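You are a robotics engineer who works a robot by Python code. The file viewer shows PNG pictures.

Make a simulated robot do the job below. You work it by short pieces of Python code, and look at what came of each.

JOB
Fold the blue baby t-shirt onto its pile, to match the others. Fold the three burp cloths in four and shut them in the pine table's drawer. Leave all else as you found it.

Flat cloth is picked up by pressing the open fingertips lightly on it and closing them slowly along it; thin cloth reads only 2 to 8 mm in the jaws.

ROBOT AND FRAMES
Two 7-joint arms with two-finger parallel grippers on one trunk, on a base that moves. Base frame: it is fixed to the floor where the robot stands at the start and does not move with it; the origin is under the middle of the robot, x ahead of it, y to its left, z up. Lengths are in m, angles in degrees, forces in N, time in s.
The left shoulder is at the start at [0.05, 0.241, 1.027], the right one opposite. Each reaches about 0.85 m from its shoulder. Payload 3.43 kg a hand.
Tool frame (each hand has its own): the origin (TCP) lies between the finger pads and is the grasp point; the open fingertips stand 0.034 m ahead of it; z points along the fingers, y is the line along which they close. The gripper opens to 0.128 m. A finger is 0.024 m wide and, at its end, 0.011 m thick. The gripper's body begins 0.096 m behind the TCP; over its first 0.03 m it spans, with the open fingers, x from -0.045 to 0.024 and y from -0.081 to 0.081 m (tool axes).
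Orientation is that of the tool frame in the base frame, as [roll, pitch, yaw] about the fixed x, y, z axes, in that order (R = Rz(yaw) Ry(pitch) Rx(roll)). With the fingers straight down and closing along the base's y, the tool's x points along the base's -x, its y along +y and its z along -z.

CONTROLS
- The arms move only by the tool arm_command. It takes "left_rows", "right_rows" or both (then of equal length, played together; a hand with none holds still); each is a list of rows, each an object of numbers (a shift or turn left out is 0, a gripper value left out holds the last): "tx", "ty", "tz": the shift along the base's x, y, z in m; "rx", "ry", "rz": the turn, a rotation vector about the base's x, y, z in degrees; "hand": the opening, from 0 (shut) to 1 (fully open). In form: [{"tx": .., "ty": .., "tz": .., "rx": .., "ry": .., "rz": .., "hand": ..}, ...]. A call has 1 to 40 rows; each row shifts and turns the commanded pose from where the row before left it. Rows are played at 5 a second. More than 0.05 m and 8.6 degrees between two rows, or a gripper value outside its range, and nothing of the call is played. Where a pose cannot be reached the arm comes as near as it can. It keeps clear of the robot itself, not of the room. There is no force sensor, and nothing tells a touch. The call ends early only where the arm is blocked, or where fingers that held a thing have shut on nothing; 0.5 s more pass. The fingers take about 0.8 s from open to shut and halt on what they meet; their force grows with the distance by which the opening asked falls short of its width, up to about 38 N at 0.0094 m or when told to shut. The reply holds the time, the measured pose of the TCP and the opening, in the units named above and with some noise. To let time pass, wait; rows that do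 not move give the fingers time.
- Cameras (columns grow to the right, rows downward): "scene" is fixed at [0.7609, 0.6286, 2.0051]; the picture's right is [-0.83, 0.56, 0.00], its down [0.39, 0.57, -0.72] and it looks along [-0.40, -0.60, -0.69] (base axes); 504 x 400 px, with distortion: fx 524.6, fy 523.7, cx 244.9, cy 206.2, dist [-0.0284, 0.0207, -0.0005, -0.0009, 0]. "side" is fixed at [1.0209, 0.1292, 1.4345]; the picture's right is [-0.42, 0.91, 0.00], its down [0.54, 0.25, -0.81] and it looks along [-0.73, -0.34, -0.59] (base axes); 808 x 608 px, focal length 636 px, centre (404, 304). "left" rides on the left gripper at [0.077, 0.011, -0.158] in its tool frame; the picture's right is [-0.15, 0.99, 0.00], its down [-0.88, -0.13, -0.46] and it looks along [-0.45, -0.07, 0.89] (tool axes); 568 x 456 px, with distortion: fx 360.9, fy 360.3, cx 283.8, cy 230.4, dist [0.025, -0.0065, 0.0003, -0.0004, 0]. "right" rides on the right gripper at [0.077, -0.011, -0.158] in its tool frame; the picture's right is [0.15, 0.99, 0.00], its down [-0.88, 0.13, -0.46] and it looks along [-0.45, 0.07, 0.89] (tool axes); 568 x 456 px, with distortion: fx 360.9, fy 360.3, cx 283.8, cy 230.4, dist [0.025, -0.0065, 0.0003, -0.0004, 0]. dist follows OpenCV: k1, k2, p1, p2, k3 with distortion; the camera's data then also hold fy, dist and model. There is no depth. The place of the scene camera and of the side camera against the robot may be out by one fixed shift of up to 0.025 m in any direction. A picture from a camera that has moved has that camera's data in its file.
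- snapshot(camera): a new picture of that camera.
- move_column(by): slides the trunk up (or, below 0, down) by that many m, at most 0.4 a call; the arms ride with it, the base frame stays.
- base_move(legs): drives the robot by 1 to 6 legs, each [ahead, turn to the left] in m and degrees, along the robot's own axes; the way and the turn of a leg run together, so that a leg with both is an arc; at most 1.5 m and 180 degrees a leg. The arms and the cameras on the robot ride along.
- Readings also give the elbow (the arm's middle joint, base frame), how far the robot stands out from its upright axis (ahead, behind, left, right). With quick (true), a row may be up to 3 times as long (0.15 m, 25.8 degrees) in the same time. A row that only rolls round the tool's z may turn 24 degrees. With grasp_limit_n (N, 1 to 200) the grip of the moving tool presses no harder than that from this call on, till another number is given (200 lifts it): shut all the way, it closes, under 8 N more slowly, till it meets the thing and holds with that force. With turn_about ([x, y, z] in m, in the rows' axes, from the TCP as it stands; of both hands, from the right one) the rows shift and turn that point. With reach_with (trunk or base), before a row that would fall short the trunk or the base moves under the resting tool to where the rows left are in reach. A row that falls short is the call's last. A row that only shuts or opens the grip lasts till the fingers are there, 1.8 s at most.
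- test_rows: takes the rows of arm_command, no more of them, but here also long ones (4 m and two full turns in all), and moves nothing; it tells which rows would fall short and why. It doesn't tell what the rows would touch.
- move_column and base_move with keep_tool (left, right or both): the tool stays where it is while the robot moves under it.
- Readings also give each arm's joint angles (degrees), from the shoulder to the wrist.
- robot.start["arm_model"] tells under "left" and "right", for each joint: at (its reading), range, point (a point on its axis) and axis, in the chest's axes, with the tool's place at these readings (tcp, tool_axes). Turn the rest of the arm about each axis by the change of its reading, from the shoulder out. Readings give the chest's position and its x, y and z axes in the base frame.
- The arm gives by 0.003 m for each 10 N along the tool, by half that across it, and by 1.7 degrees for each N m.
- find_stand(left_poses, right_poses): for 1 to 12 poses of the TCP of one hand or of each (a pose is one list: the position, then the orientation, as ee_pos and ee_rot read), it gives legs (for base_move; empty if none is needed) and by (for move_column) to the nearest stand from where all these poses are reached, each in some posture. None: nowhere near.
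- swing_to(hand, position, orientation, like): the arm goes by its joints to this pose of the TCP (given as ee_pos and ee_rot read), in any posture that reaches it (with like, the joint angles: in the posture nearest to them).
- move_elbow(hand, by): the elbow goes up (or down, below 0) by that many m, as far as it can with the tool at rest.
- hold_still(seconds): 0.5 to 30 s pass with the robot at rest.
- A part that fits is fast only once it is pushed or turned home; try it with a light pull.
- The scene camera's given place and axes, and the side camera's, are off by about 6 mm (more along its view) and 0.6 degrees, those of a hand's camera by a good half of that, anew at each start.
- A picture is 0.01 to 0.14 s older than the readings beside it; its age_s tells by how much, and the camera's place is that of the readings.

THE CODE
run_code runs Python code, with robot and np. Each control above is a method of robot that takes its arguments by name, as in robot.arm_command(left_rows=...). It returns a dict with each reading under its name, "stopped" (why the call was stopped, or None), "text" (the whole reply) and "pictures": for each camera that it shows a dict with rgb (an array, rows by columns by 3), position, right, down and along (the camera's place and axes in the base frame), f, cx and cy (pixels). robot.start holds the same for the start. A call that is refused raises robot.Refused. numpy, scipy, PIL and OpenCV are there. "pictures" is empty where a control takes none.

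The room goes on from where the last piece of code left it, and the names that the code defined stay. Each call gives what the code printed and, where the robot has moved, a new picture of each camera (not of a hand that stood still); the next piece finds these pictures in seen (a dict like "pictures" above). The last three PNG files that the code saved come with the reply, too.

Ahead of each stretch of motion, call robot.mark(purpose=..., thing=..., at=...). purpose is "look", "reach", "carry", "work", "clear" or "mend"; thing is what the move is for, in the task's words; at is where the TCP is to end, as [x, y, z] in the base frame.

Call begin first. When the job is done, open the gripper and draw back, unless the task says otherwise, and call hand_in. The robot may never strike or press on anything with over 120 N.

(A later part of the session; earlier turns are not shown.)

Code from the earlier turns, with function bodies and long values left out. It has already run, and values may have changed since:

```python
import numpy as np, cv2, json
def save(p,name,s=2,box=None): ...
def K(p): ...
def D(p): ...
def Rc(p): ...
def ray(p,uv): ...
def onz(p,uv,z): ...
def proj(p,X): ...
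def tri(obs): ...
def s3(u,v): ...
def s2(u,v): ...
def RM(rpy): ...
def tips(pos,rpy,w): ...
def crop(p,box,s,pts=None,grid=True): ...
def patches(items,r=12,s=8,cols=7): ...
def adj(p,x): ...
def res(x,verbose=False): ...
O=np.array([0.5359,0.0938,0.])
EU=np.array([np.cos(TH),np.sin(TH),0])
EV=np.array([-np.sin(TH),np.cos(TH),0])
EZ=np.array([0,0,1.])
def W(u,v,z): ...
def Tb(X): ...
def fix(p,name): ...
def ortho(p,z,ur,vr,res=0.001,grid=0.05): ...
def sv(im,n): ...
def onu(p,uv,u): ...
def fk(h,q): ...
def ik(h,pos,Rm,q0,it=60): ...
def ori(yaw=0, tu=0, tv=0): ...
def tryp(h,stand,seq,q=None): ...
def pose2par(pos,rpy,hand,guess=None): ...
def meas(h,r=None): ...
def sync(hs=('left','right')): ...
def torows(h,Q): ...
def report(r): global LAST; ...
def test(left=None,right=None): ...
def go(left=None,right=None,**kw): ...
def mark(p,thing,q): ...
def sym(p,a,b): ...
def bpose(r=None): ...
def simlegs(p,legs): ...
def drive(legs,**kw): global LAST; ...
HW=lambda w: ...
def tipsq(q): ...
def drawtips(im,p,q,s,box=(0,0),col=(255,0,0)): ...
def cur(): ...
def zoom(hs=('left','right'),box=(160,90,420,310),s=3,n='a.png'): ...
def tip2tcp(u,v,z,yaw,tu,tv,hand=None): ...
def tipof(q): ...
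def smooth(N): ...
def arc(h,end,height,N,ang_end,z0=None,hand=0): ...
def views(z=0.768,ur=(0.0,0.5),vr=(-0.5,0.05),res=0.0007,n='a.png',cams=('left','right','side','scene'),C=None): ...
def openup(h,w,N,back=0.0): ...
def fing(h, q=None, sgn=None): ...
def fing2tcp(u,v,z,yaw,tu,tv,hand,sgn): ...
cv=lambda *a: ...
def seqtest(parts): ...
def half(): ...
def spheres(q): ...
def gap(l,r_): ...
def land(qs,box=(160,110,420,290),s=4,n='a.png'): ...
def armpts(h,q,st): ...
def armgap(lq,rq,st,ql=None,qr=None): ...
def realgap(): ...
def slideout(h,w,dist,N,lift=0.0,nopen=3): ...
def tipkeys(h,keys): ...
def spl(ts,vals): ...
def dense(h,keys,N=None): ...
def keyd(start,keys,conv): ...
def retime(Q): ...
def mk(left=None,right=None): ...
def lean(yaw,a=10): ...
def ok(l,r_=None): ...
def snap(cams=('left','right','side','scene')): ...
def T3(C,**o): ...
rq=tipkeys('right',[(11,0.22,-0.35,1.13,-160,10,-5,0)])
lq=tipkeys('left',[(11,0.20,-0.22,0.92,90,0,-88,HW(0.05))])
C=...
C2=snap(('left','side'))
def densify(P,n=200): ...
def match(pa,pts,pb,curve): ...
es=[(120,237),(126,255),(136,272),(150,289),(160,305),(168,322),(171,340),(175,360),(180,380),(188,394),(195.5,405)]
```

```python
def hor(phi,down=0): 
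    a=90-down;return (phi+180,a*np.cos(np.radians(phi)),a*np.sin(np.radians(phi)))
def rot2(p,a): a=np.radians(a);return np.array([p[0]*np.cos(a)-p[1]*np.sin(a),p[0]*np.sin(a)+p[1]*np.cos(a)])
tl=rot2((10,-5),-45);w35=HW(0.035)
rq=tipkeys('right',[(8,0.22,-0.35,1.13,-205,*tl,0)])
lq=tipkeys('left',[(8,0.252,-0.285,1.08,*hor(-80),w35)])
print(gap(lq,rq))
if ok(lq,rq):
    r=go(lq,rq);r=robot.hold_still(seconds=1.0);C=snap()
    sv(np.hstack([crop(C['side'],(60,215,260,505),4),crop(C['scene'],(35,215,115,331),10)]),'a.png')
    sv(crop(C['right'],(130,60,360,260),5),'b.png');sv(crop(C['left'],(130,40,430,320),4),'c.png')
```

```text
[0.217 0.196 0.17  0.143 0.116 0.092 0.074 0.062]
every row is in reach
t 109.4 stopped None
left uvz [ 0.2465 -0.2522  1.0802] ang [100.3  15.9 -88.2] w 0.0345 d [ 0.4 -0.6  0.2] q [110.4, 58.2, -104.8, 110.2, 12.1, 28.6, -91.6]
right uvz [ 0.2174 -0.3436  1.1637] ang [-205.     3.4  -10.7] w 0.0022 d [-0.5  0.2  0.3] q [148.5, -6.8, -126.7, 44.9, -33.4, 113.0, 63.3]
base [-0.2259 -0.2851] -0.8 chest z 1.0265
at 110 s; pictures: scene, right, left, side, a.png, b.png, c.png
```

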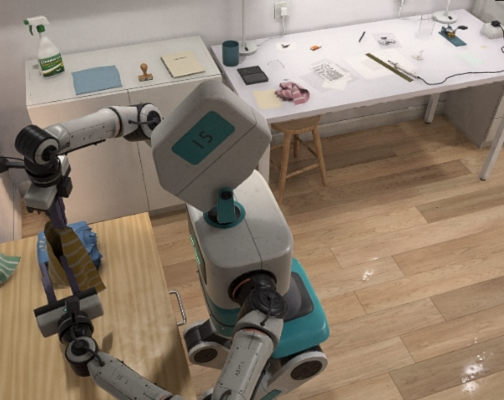

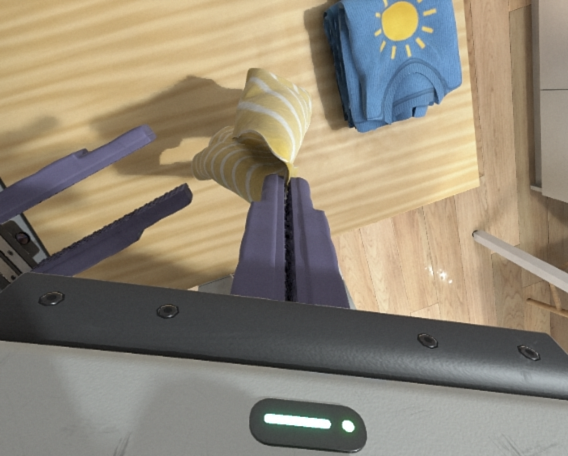

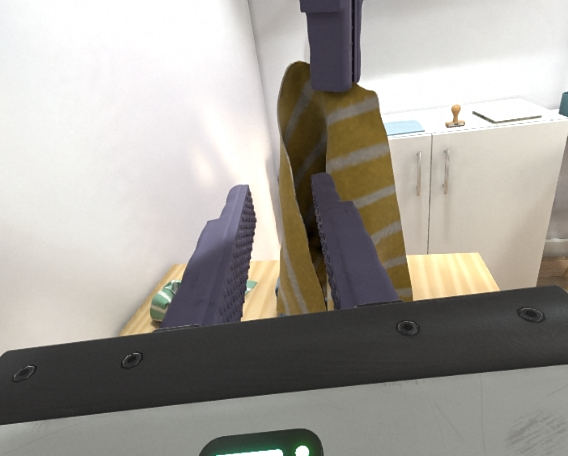

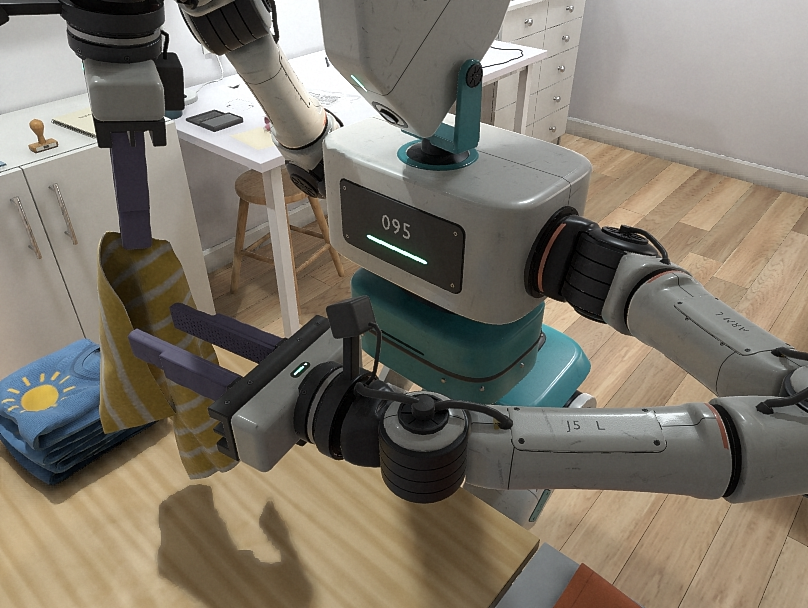

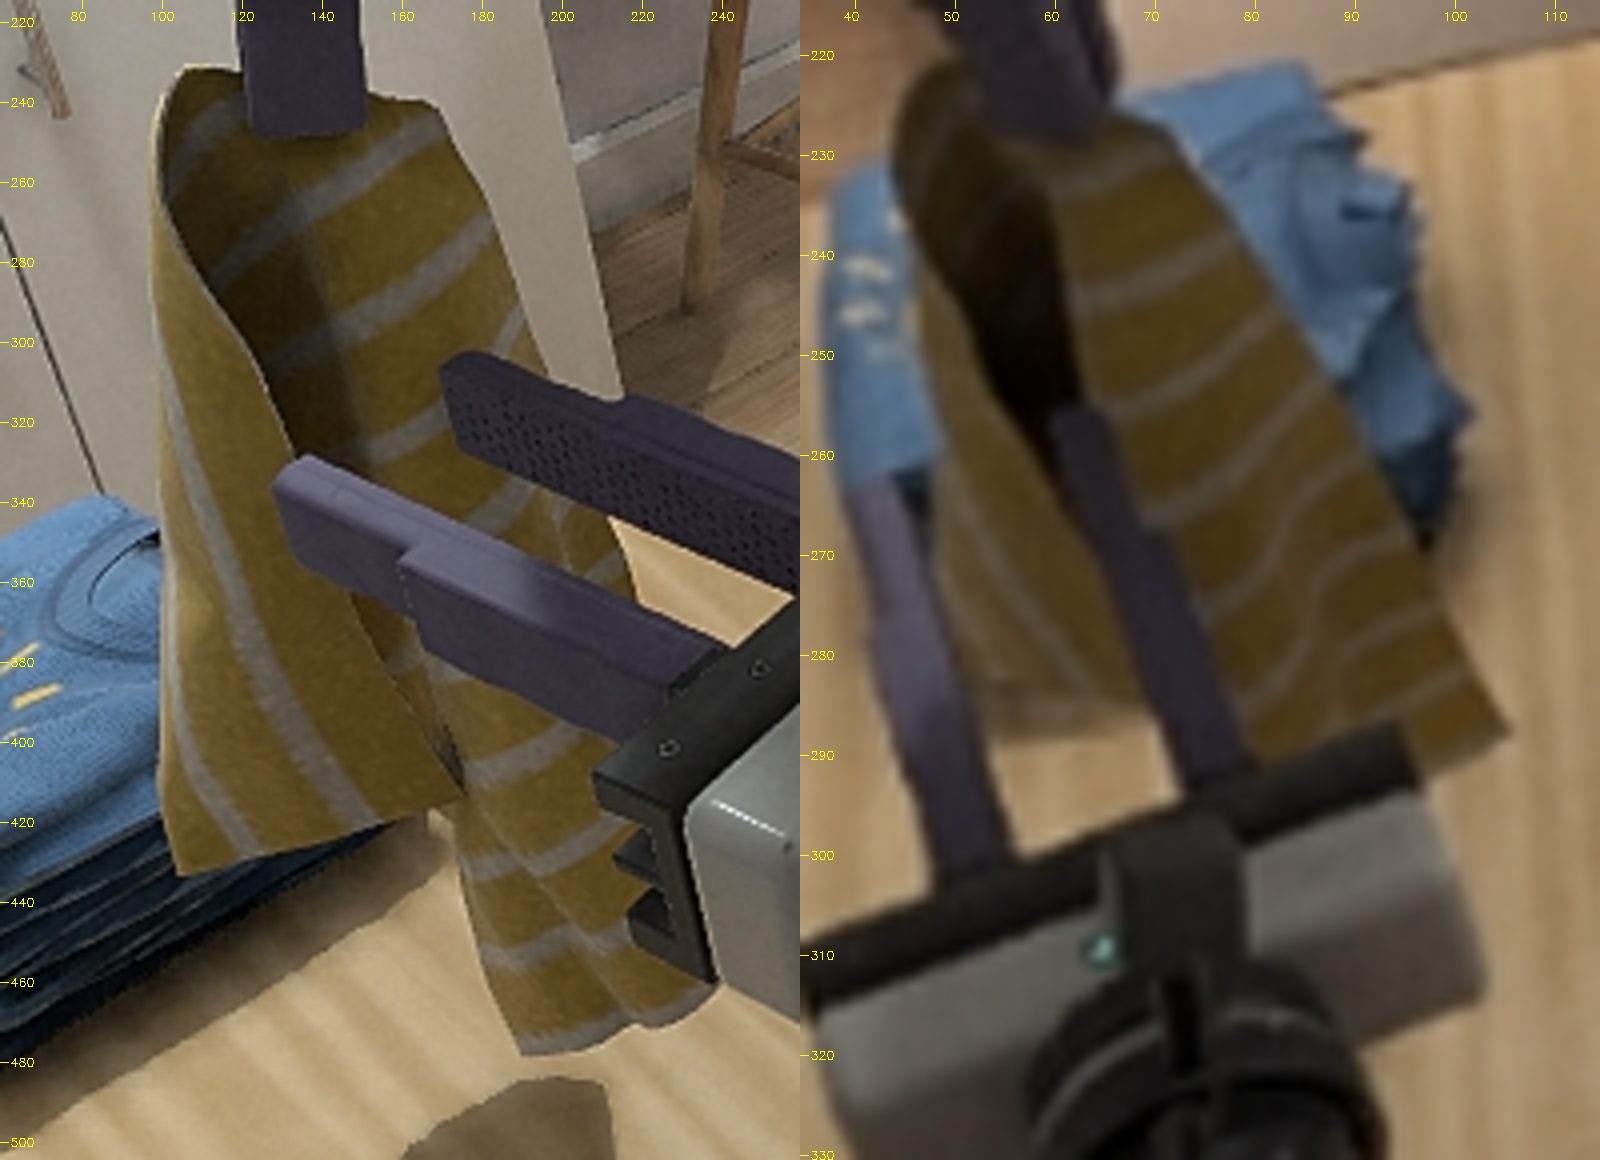

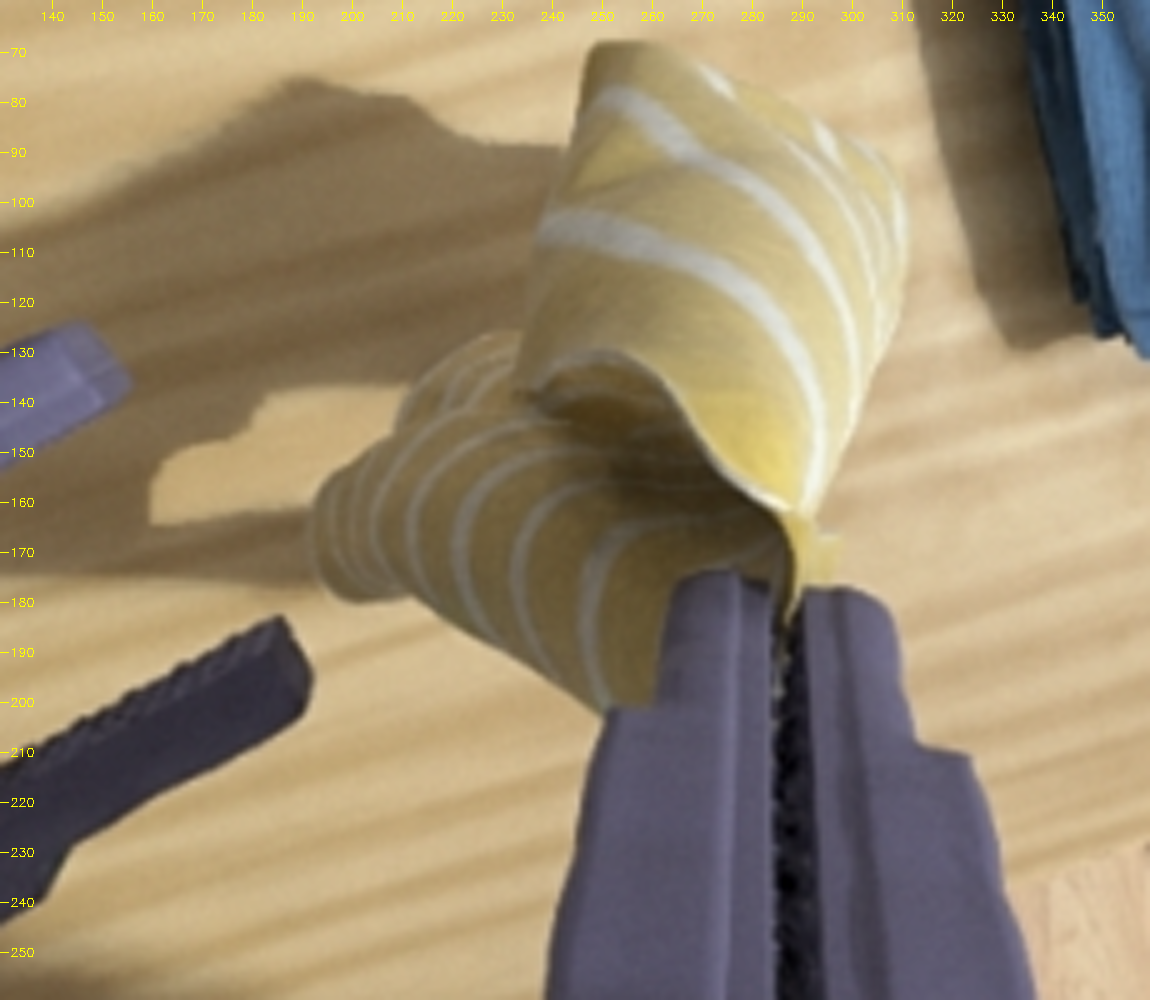

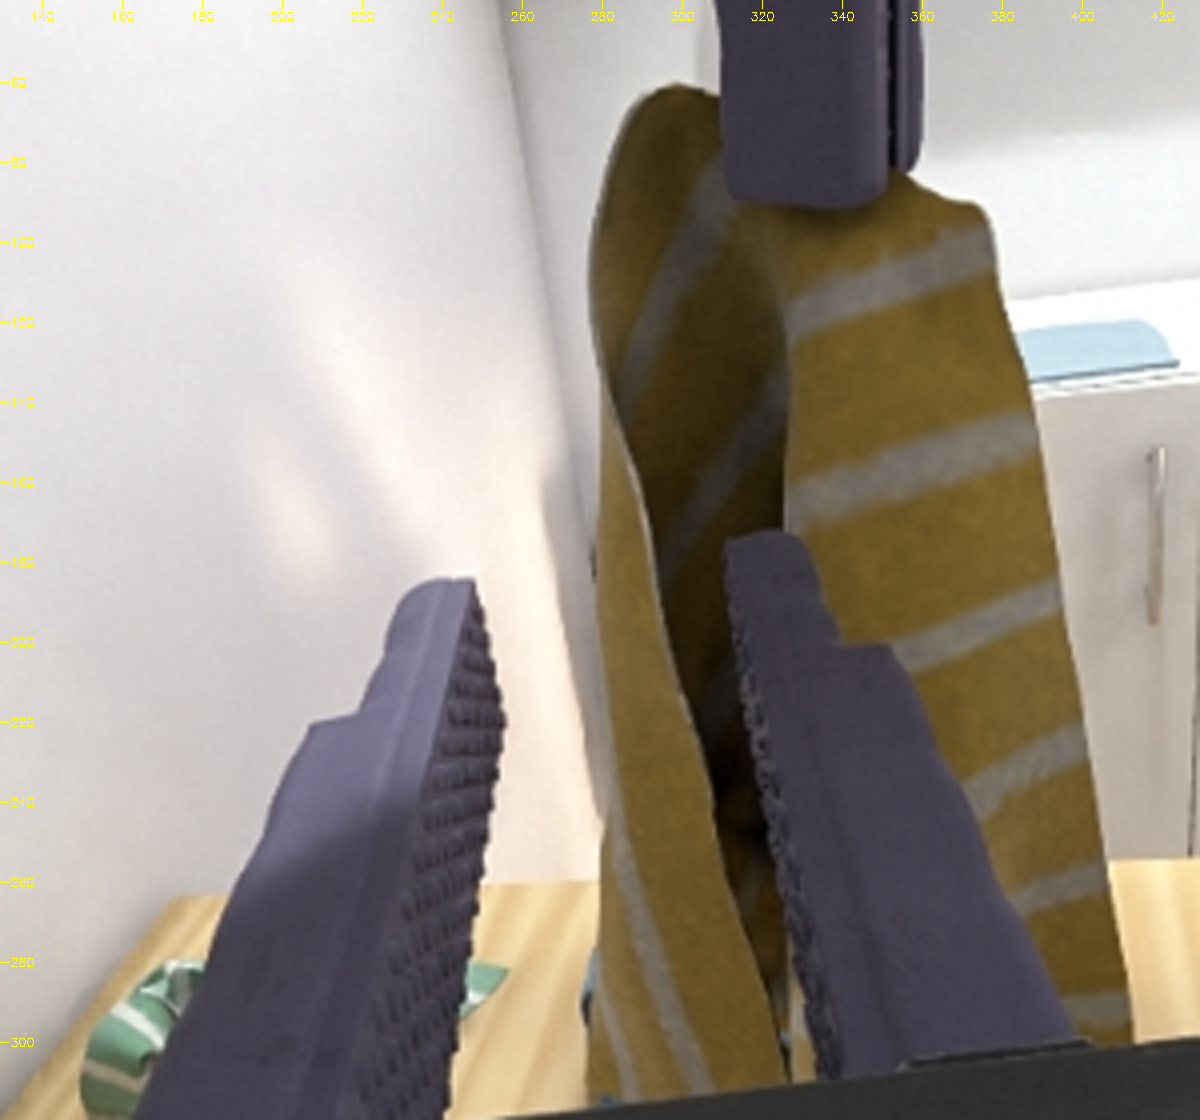

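```python
E=match(C['side'],[(100,262),(112,285),(125,308),(133,328),(150,365),(160,387),(174,413)],C['left'],[(277,105),(281,134),(290,162),(295,190),(306,232),(309,250),(318,277),(326,305)])
print(E)
print('B',T3(C,side=(174,413),scene=(73,285)))
d80=np.array([np.cos(np.radians(-80)),np.sin(np.radians(-80))])
```

```text
[[  0.2602  -0.3455   1.1244   0.0033 277.     105.    ]
 [  0.2593  -0.3359   1.1054   0.0001 281.2448 134.7617]
 [  0.2552  -0.3338   1.0786   0.0003 292.0804 173.6501]
 [  0.2536  -0.3339   1.0544   0.0001 298.9373 205.0332]
 [  0.2486  -0.3334   1.0049   0.0002 313.107  262.321 ]
 [  0.2443  -0.3361   0.9704   0.0001 323.151  295.0285]
 [  0.2443  -0.3232   0.9561   0.0227 326.     305.    ]]
B (array([ 0.2376, -0.3362,  0.927 ]), [0.0003, 0.0003])
at 110 s; pictures: none, as the robot has not moved
```

```python
H80=hor(-80);w20=HW(0.02);w14=HW(0.014)
lq=tipkeys('left',[(3,0.256,-0.322,1.08,*H80,HW(0.024)),(6,0.262,-0.360,1.075,*H80,w20),(10,0.258,-0.361,1.02,*H80,w14),(16,0.251,-0.363,0.945,*H80,w14)])
print(gap(lq,None).min())
if ok(lq):
    r=go(lq);C=snap()
    sv(np.hstack([crop(C['side'],(60,215,260,505),4),crop(C['scene'],(35,215,115,331),10)]),'a.png');sv(crop(C['left'],(130,40,430,320),4),'c.png')
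```

```text
0.039
every row is in reach
t 114.3 stopped None
left uvz [ 0.2454 -0.3297  0.9447] ang [100.1  16.  -88.8] w 0.0136 d [ 0.3 -0.2 -0.3] q [78.6, 46.8, -91.4, 108.8, 11.7, 17.6, -113.4]
right uvz [ 0.2174 -0.3436  1.1636] ang [-204.9    3.4  -10.7] w 0.0022 d [-0.5  0.1  0.2] q [148.9, -6.9, -127.8, 45.4, -32.5, 112.5, 62.8]
base [-0.2258 -0.2851] -0.8 chest z 1.0277
at 114 s; pictures: scene, left, side, a.png, c.png
```

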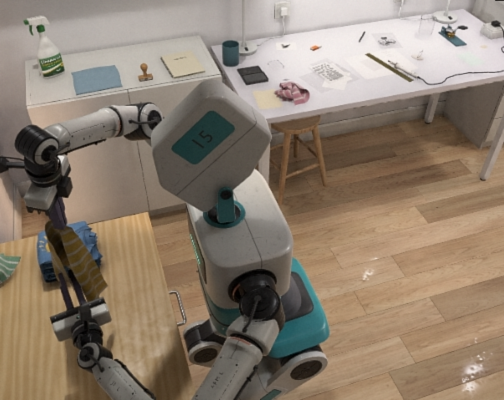

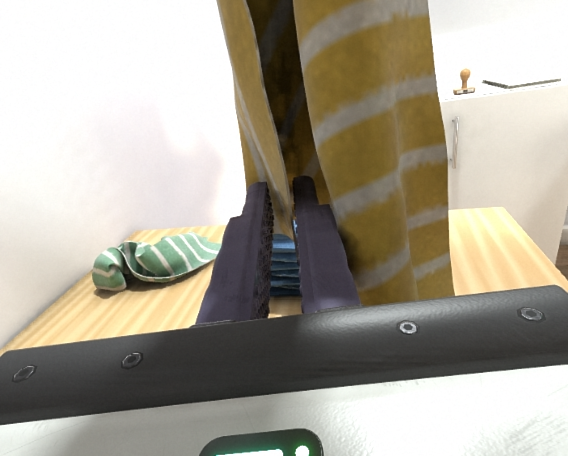

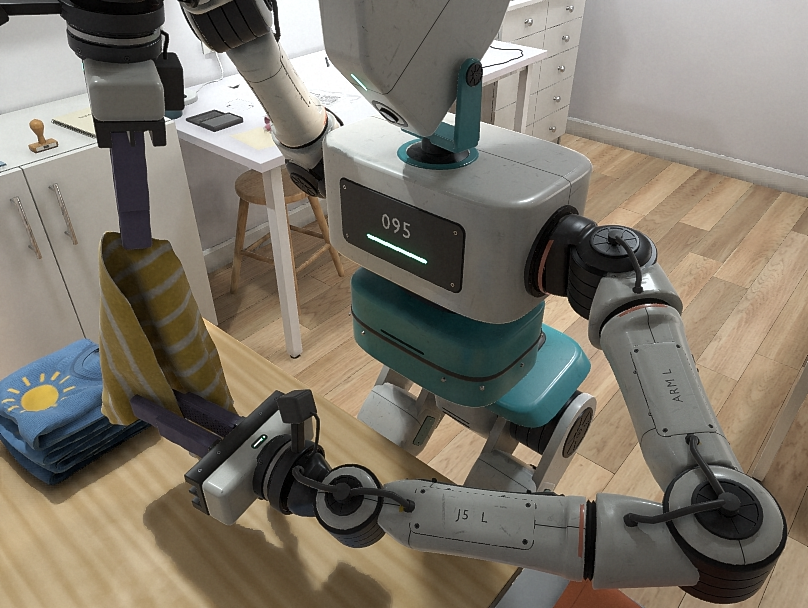

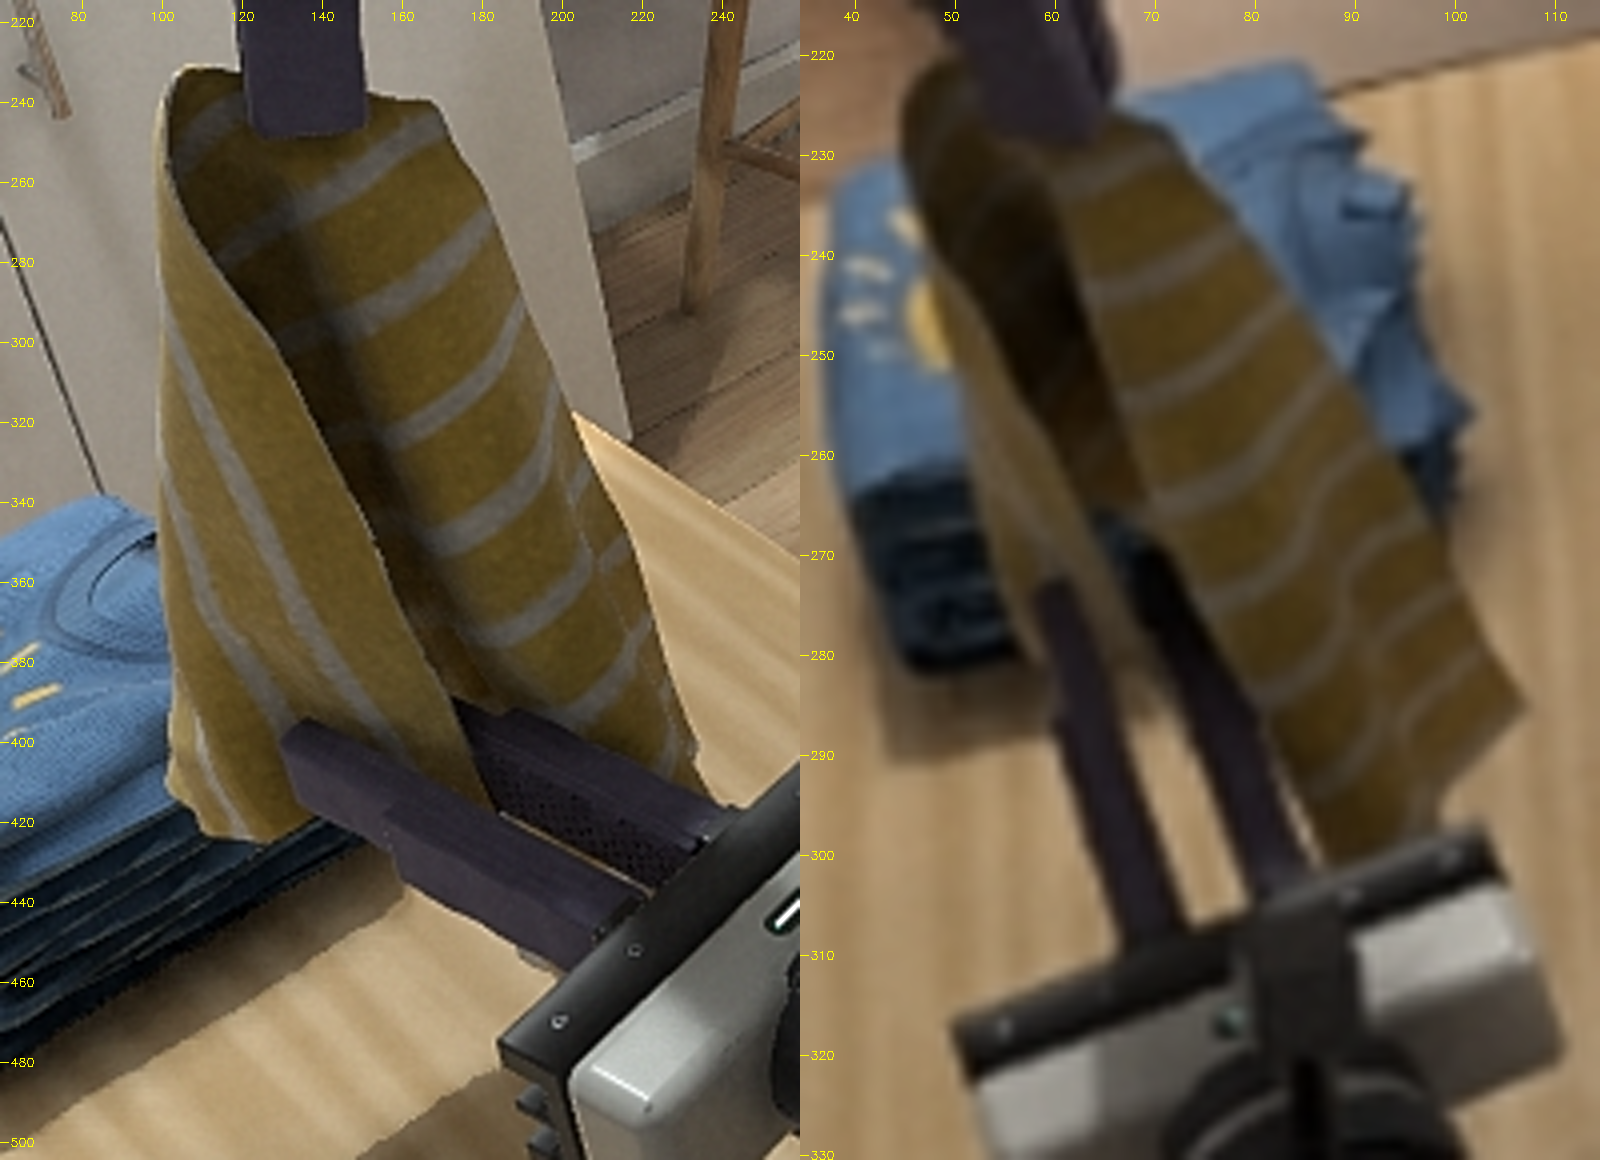

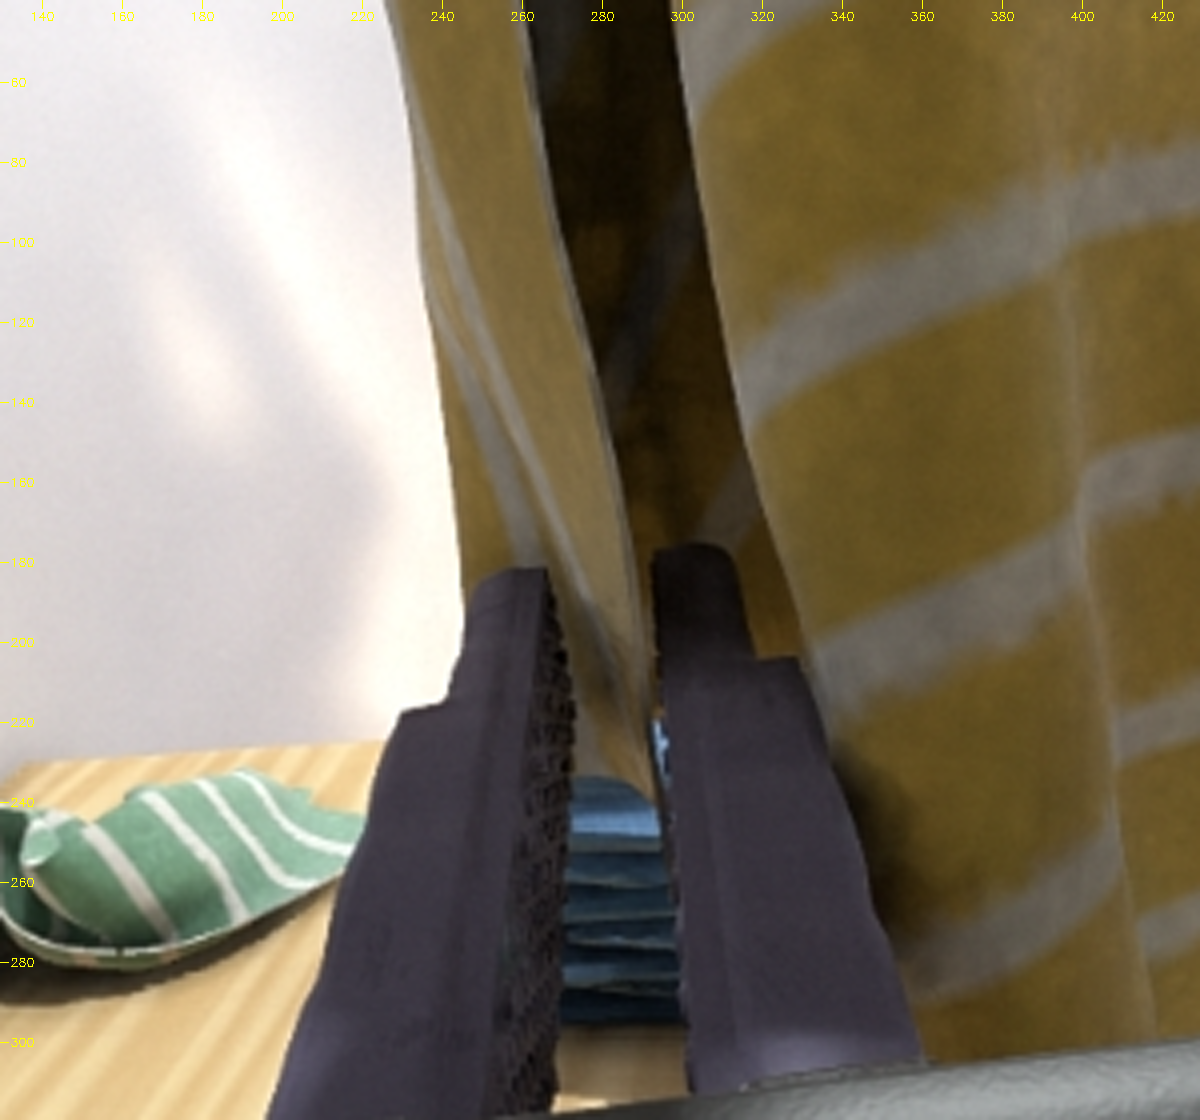

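```python
mark('work','yellow burp cloth',(0.19,-0.13,1.07))
lq=tipkeys('left',[(3,0.251,-0.363,0.945,*H80,0),(5,0.251,-0.363,0.945,*H80,0),(10,0.235,-0.275,0.955,97,8,-65,0),(15,0.21,-0.18,0.99,93,3,-35,0),(21,0.19,-0.13,1.04,90,0,-11,0)])
rq=tipkeys('right',[(5,0.22,-0.35,1.13,-205,*tl,0),(10,0.213,-0.347,1.125,-170,4,-4,0),(15,0.20,-0.34,1.095,-130,2,4,0),(21,0.19,-0.335,1.055,-90,0,8,0)])
print(gap(lq,rq).min(),np.round([np.linalg.norm(tipof(a)-tipof(b)) for a,b in zip(lq,rq)],3))
if ok(lq,rq): r=go(lq,rq)
```

```text
0.057 [0.188 0.188 0.188 0.188 0.188 0.187 0.185 0.183 0.184 0.186 0.187 0.187 0.188 0.19  0.192 0.193 0.194 0.196 0.199 0.202 0.206]
every row is in reach
t 120.1 stopped None
left uvz [ 0.1902 -0.124   1.0735] ang [ 90.    0.  -10.9] w 0.002 d [ 0.2 -0.5  0.1] q [148.6, 36.6, -121.0, 90.6, -38.2, 91.4, -43.8]
right uvz [ 0.1896 -0.3399  1.0895] ang [-90.2   0.2   8.1] w 0.0022 d [-0.4 -0.2  0.8] q [136.4, 18.8, -101.3, 78.6, -43.9, 96.0, -29.5]
base [-0.2258 -0.2851] -0.8 chest z 1.0273
at 120 s; pictures: scene, right, left, side
```

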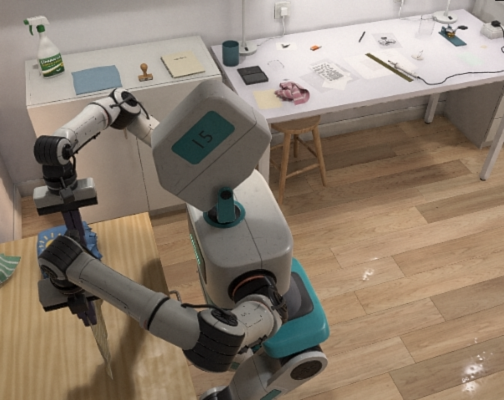

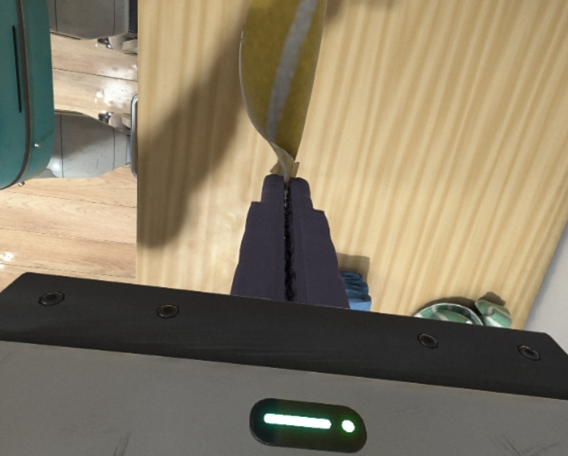

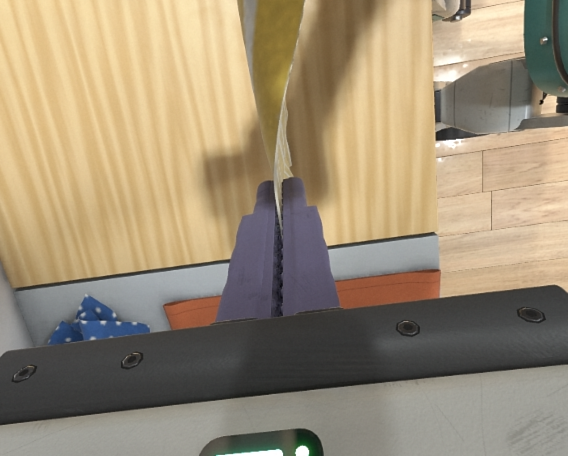

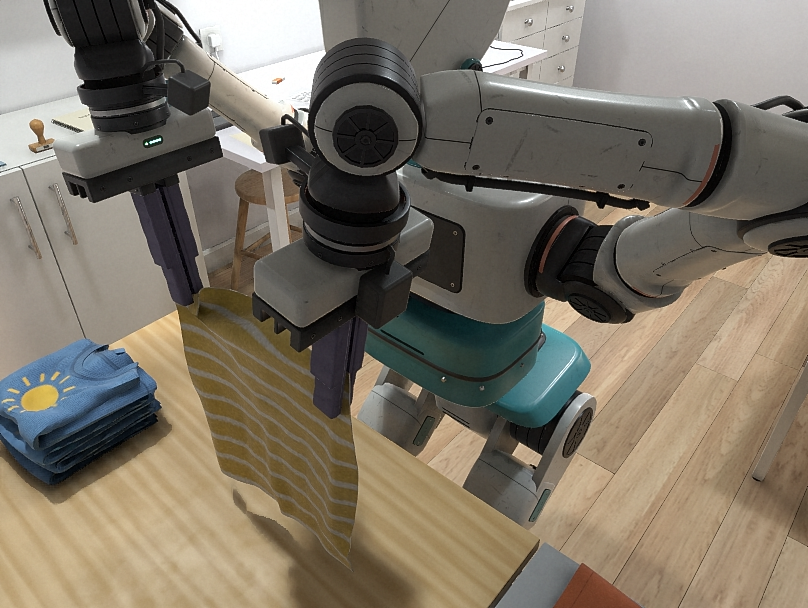

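```python
def vortho(p,u,vr,zr,res=0.0005):
    vs=np.arange(vr[1],vr[0],-res);zs=np.arange(zr[1],zr[0],-res);Z,V=np.meshgrid(zs,vs,indexing='ij')
    X=O+u*EU+V[...,None]*EV+Z[...,None]*EZ
    uv=proj(p,X.reshape(-1,3)).reshape(*Z.shape,2).astype(np.float32)
    im=cv2.remap(np.ascontiguousarray(p['rgb']),uv[...,0],uv[...,1],cv2.INTER_CUBIC);ov=im.copy()
    for z in np.arange(np.ceil(zr[0]/.05)*.05,zr[1],.05):
        y=int((zr[1]-z)/res);cv2.line(ov,(0,y),(9999,y),(255,255,255),1);[cv2.putText(i,'%.2f'%z,(2,y-2),0,0.4,(255,0,0),1) for i in(im,ov)]
    for v in np.arange(np.ceil(vr[0]/.05)*.05,vr[1],.05):
        x_=int((vr[1]-v)/res);cv2.line(ov,(x_,0),(x_,9999),(255,255,255),1);[cv2.putText(i,'%.2f'%v,(x_-16,12),0,0.4,(255,0,0),1) for i in(im,ov)]
    return cv2.addWeighted(im,.75,ov,.25,0)
C=snap()
sv(vortho(C['side'],0.19,(-0.42,-0.05),(0.74,1.12)),'a.png');sv(crop(C['side'],(160,270,380,590),3.5),'b.png')
print(T3(C,side=(351,571),scene=(113,381)))
```

```text
(array([ 0.1887, -0.1256,  0.7841]), [0.0026, 0.0026])
at 122 s; pictures: a.png, b.png
```

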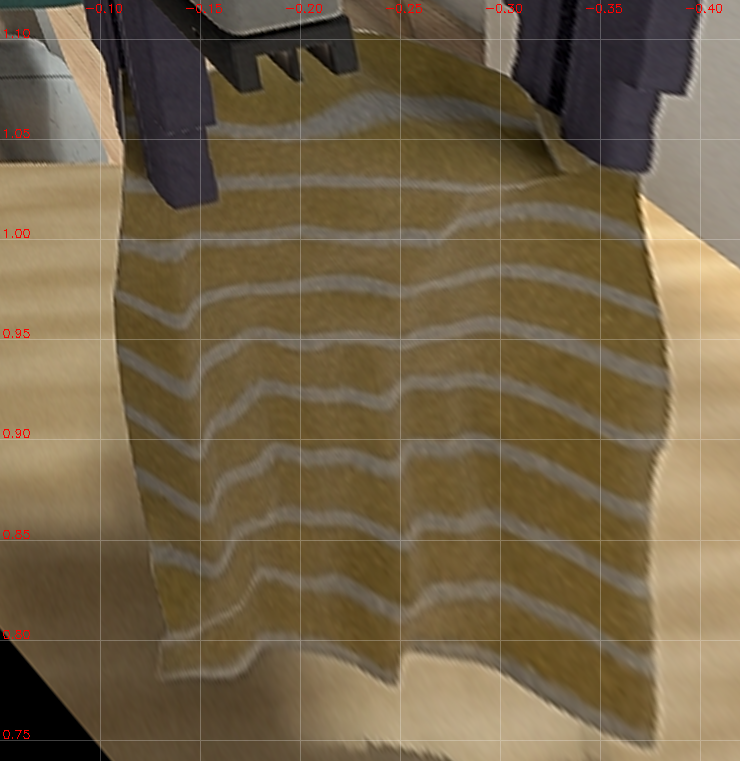

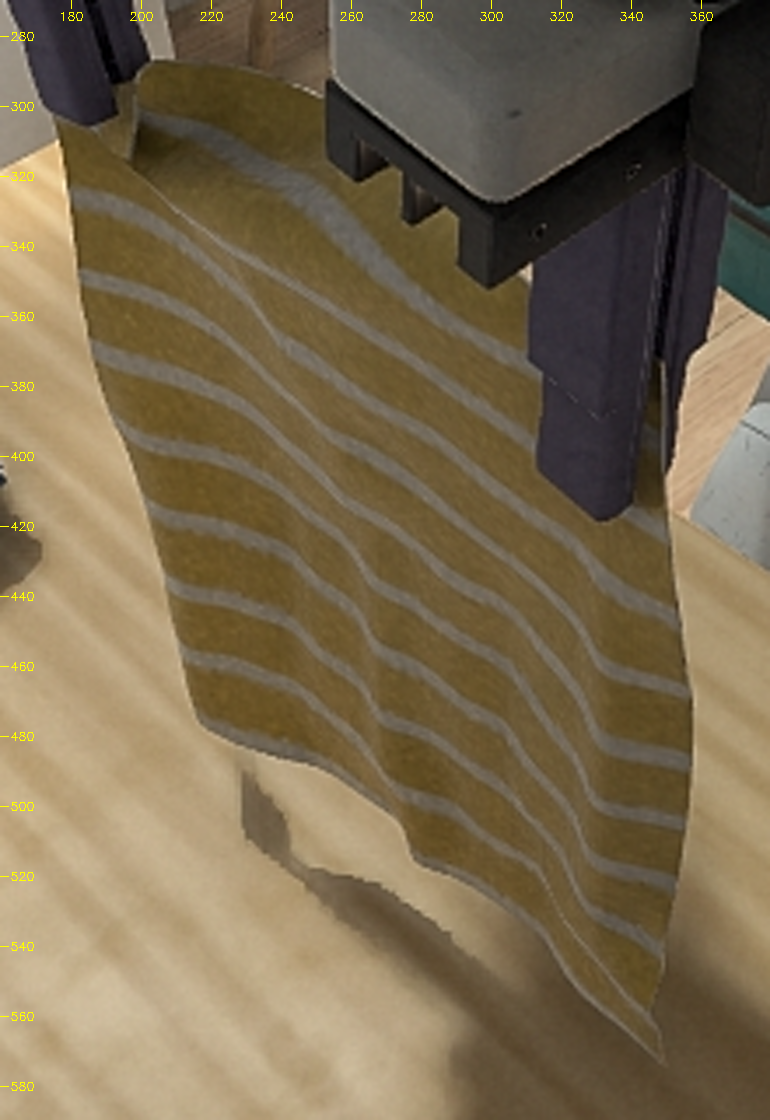

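```python
def both(keys,vl,vr_,dz,tl_=-11,tr_=8):
    l=tipkeys('left',[(k[0],k[1],vl,k[2],90,k[3],tl_,0) for k in keys])
    r_=tipkeys('right',[(k[0],k[1]+dz*k[4],vr_,k[2]+dz*k[5],-90,k[3],tr_,0) for k in keys]);return l,r_
lq,rq=both([(4,0.125,1.028,0,0,1),(7,0.15,0.995,0,0,1),(10,0.21,0.958,0,0,1),(14,0.285,0.902,0,0.2,1),(18,0.35,0.847,0,0.5,0.8),(21,0.385,0.818,0,0.7,0.7)],-0.128,-0.336,0.014)
mark('work','yellow burp cloth',lq[-1])
if ok(lq,rq):
    r=go(lq,rq);C=snap();views(z=0.761,ur=(0.08,0.45),vr=(-0.43,-0.04),res=0.0006,C=C)
```

```text
every row is in reach
t 126.8 stopped None
left uvz [ 0.3854 -0.1223  0.851 ] ang [ 90.    0.1 -10.9] w 0.002 d [ 0.4 -0.8 -0.4] q [108.5, 21.6, -119.4, 54.5, -53.1, 77.9, -64.0]
right uvz [ 0.395  -0.3407  0.862 ] ang [-89.9   0.2   8.2] w 0.0022 d [0.2 0.  0.5] q [102.5, -1.6, -110.8, 31.5, -58.5, 85.8, -60.4]
base [-0.2258 -0.2851] -0.8 chest z 1.0269
at 127 s; pictures: scene, right, left, side, a.png
```

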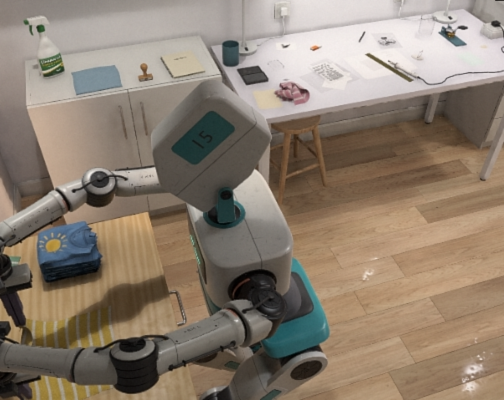

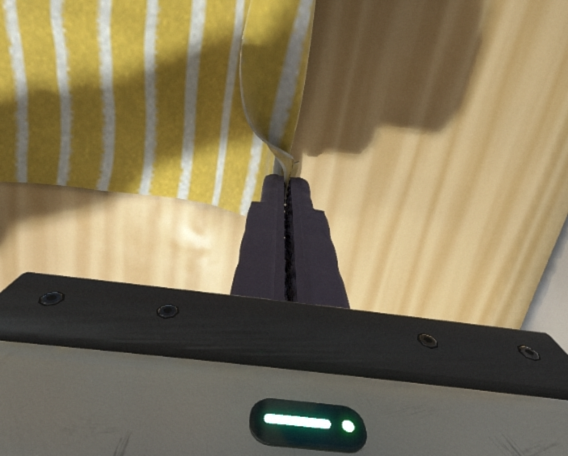

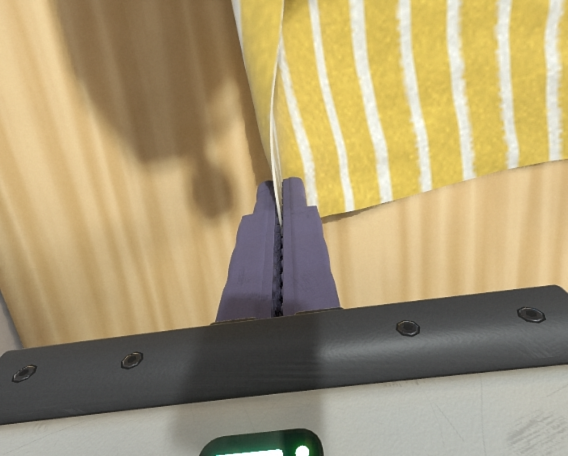

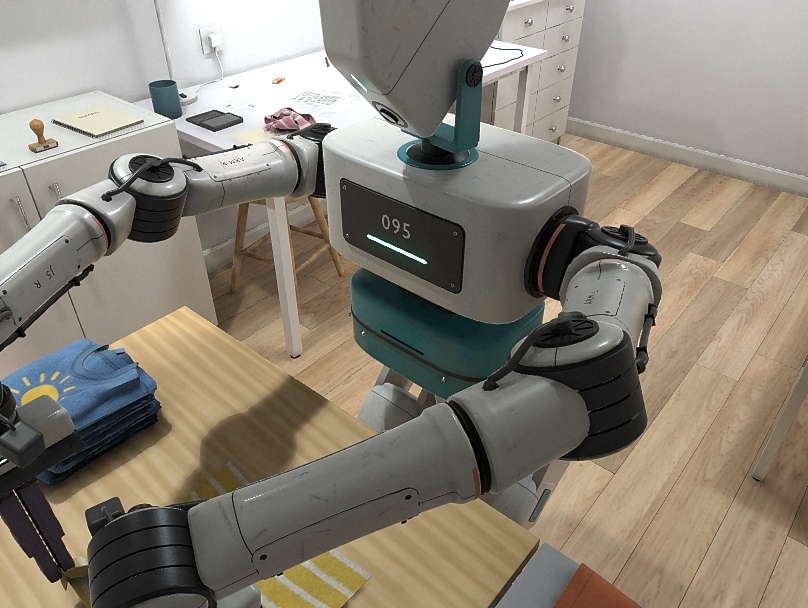

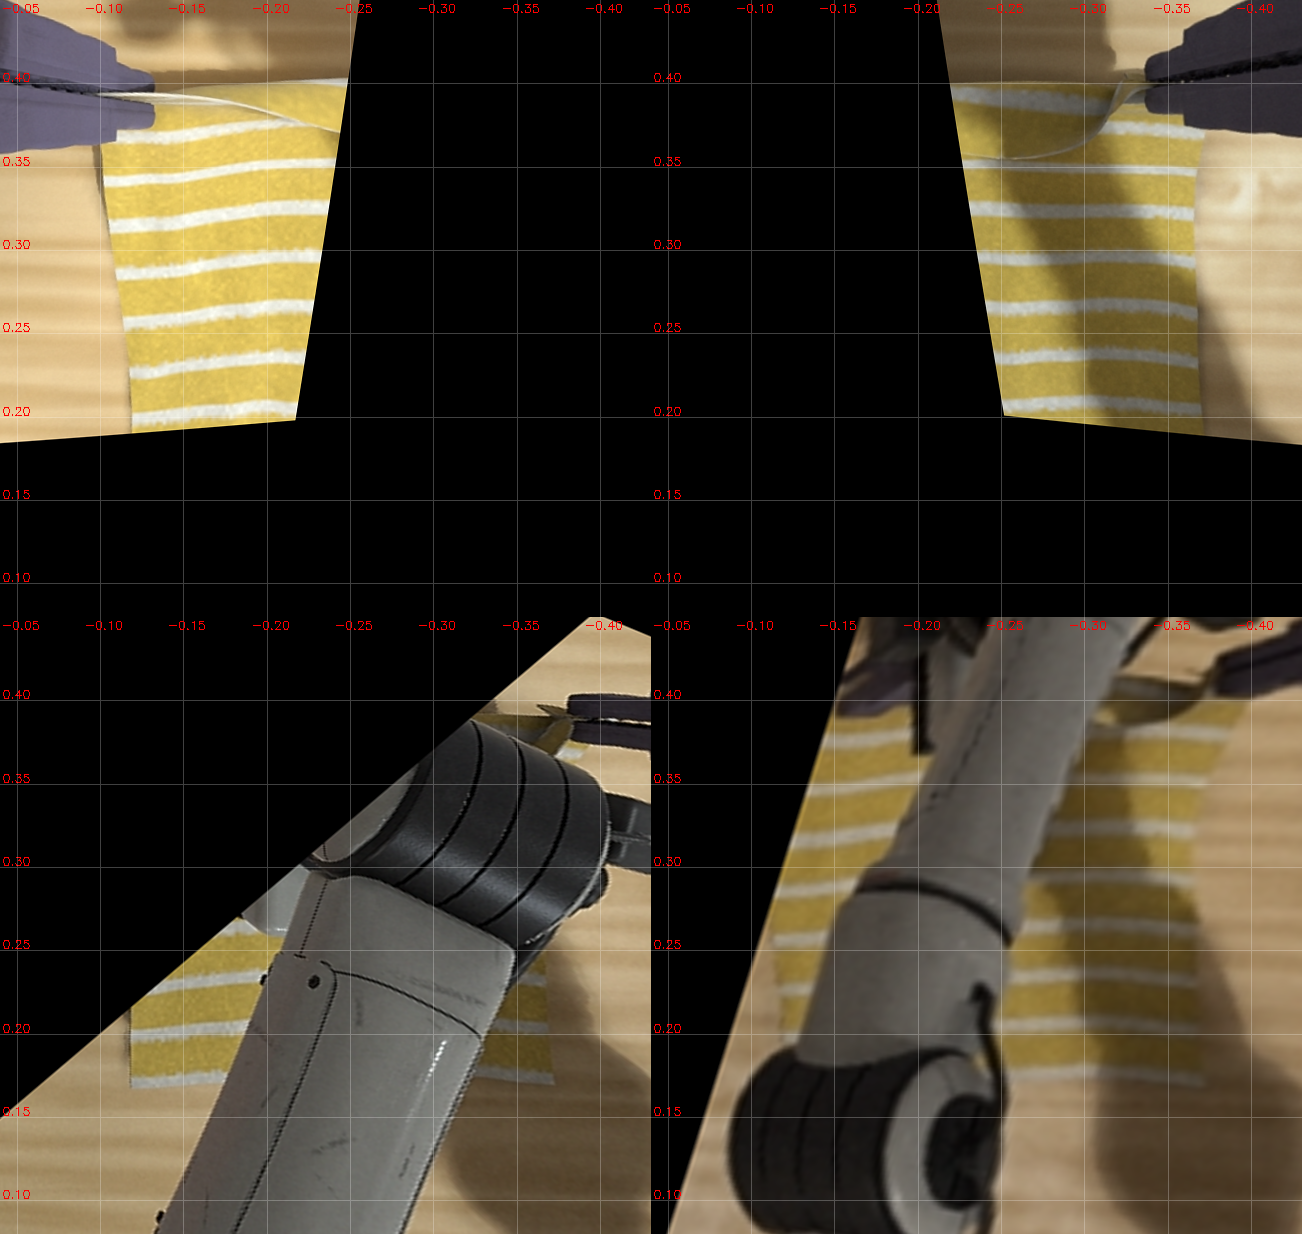

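```python
def foldback(ul,ur,vl,vr_,h=0.052,N=14,tu=42):
    l=arc('left',(ul,vl,0.777),h,N,(90,tu,-11));r_=arc('right',(ur,vr_,0.777),h+0.005,N,(-90,tu,8));return l,r_
lq,rq=foldback(0.214,0.201,-0.135,-0.346)
print(np.array([tipof(q) for q in lq])[:,[0,2]].round(3).tolist())
if ok(lq,rq):
    r=go(lq,rq);C=snap();views(z=0.763,ur=(0.08,0.40),vr=(-0.43,-0.04),res=0.0006,C=C)
```

```text
[[0.384, 0.825], [0.381, 0.833], [0.374, 0.841], [0.361, 0.848], [0.344, 0.853], [0.323, 0.853], [0.3, 0.85], [0.276, 0.842], [0.255, 0.831], [0.238, 0.818], [0.225, 0.806], [0.218, 0.794], [0.215, 0.784], [0.214, 0.777]]
left hand would fall short: row 13, 14 (row 13: joint 4 at its end (1 is at the shoulder); short by 0.007 m and 2.0 degrees; the last pose is in reach with the trunk moved by 0.05 m; with reach_with the robot looks for a place from which the rows are in reach)
at 127 s; pictures: scene, side
```

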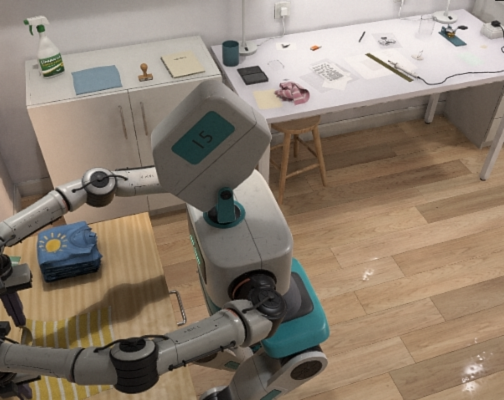

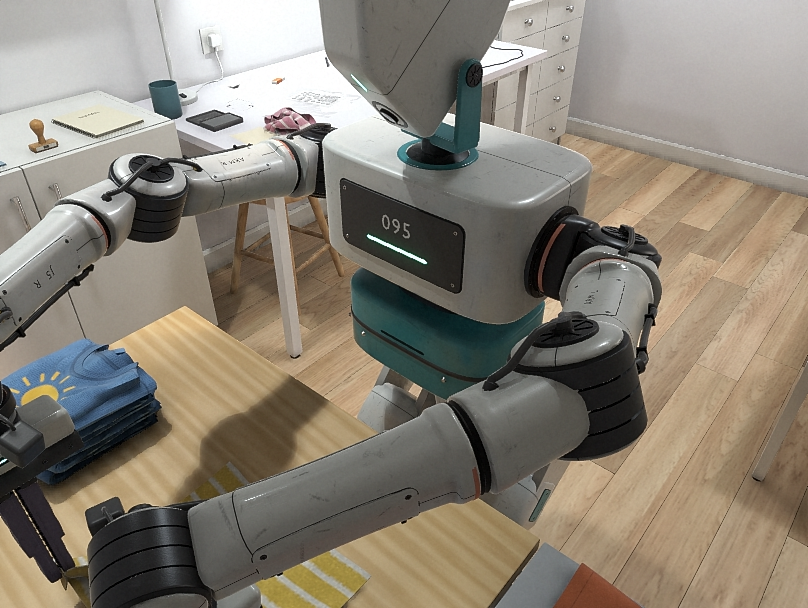

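```python
lq=arc('left',(0.214,-0.135,0.777),0.052,14,(90,34,-11));rq=arc('right',(0.201,-0.346,0.777),0.057,14,(-90,36,8))
if ok(lq,rq):
    r=go(lq,rq);C=snap();views(z=0.763,ur=(0.08,0.40),vr=(-0.43,-0.04),res=0.0006,C=C)
```

```text
every row is in reach
t 130.1 stopped None
left uvz [ 0.195  -0.1289  0.8041] ang [ 89.8  33.9 -11. ] w 0.002 d [-0.1 -0.1 -0.5] q [114.9, 54.4, -124.8, 141.1, -129.7, 59.7, 9.7]
right uvz [ 0.1811 -0.3501  0.8048] ang [-89.7  35.8   8.1] w 0.0022 d [-0.   0.4  0.6] q [125.7, 15.8, -129.2, 135.1, -126.0, 57.4, 41.0]
base [-0.2258 -0.2851] -0.8 chest z 1.027
at 130 s; pictures: scene, right, left, side, a.png
```

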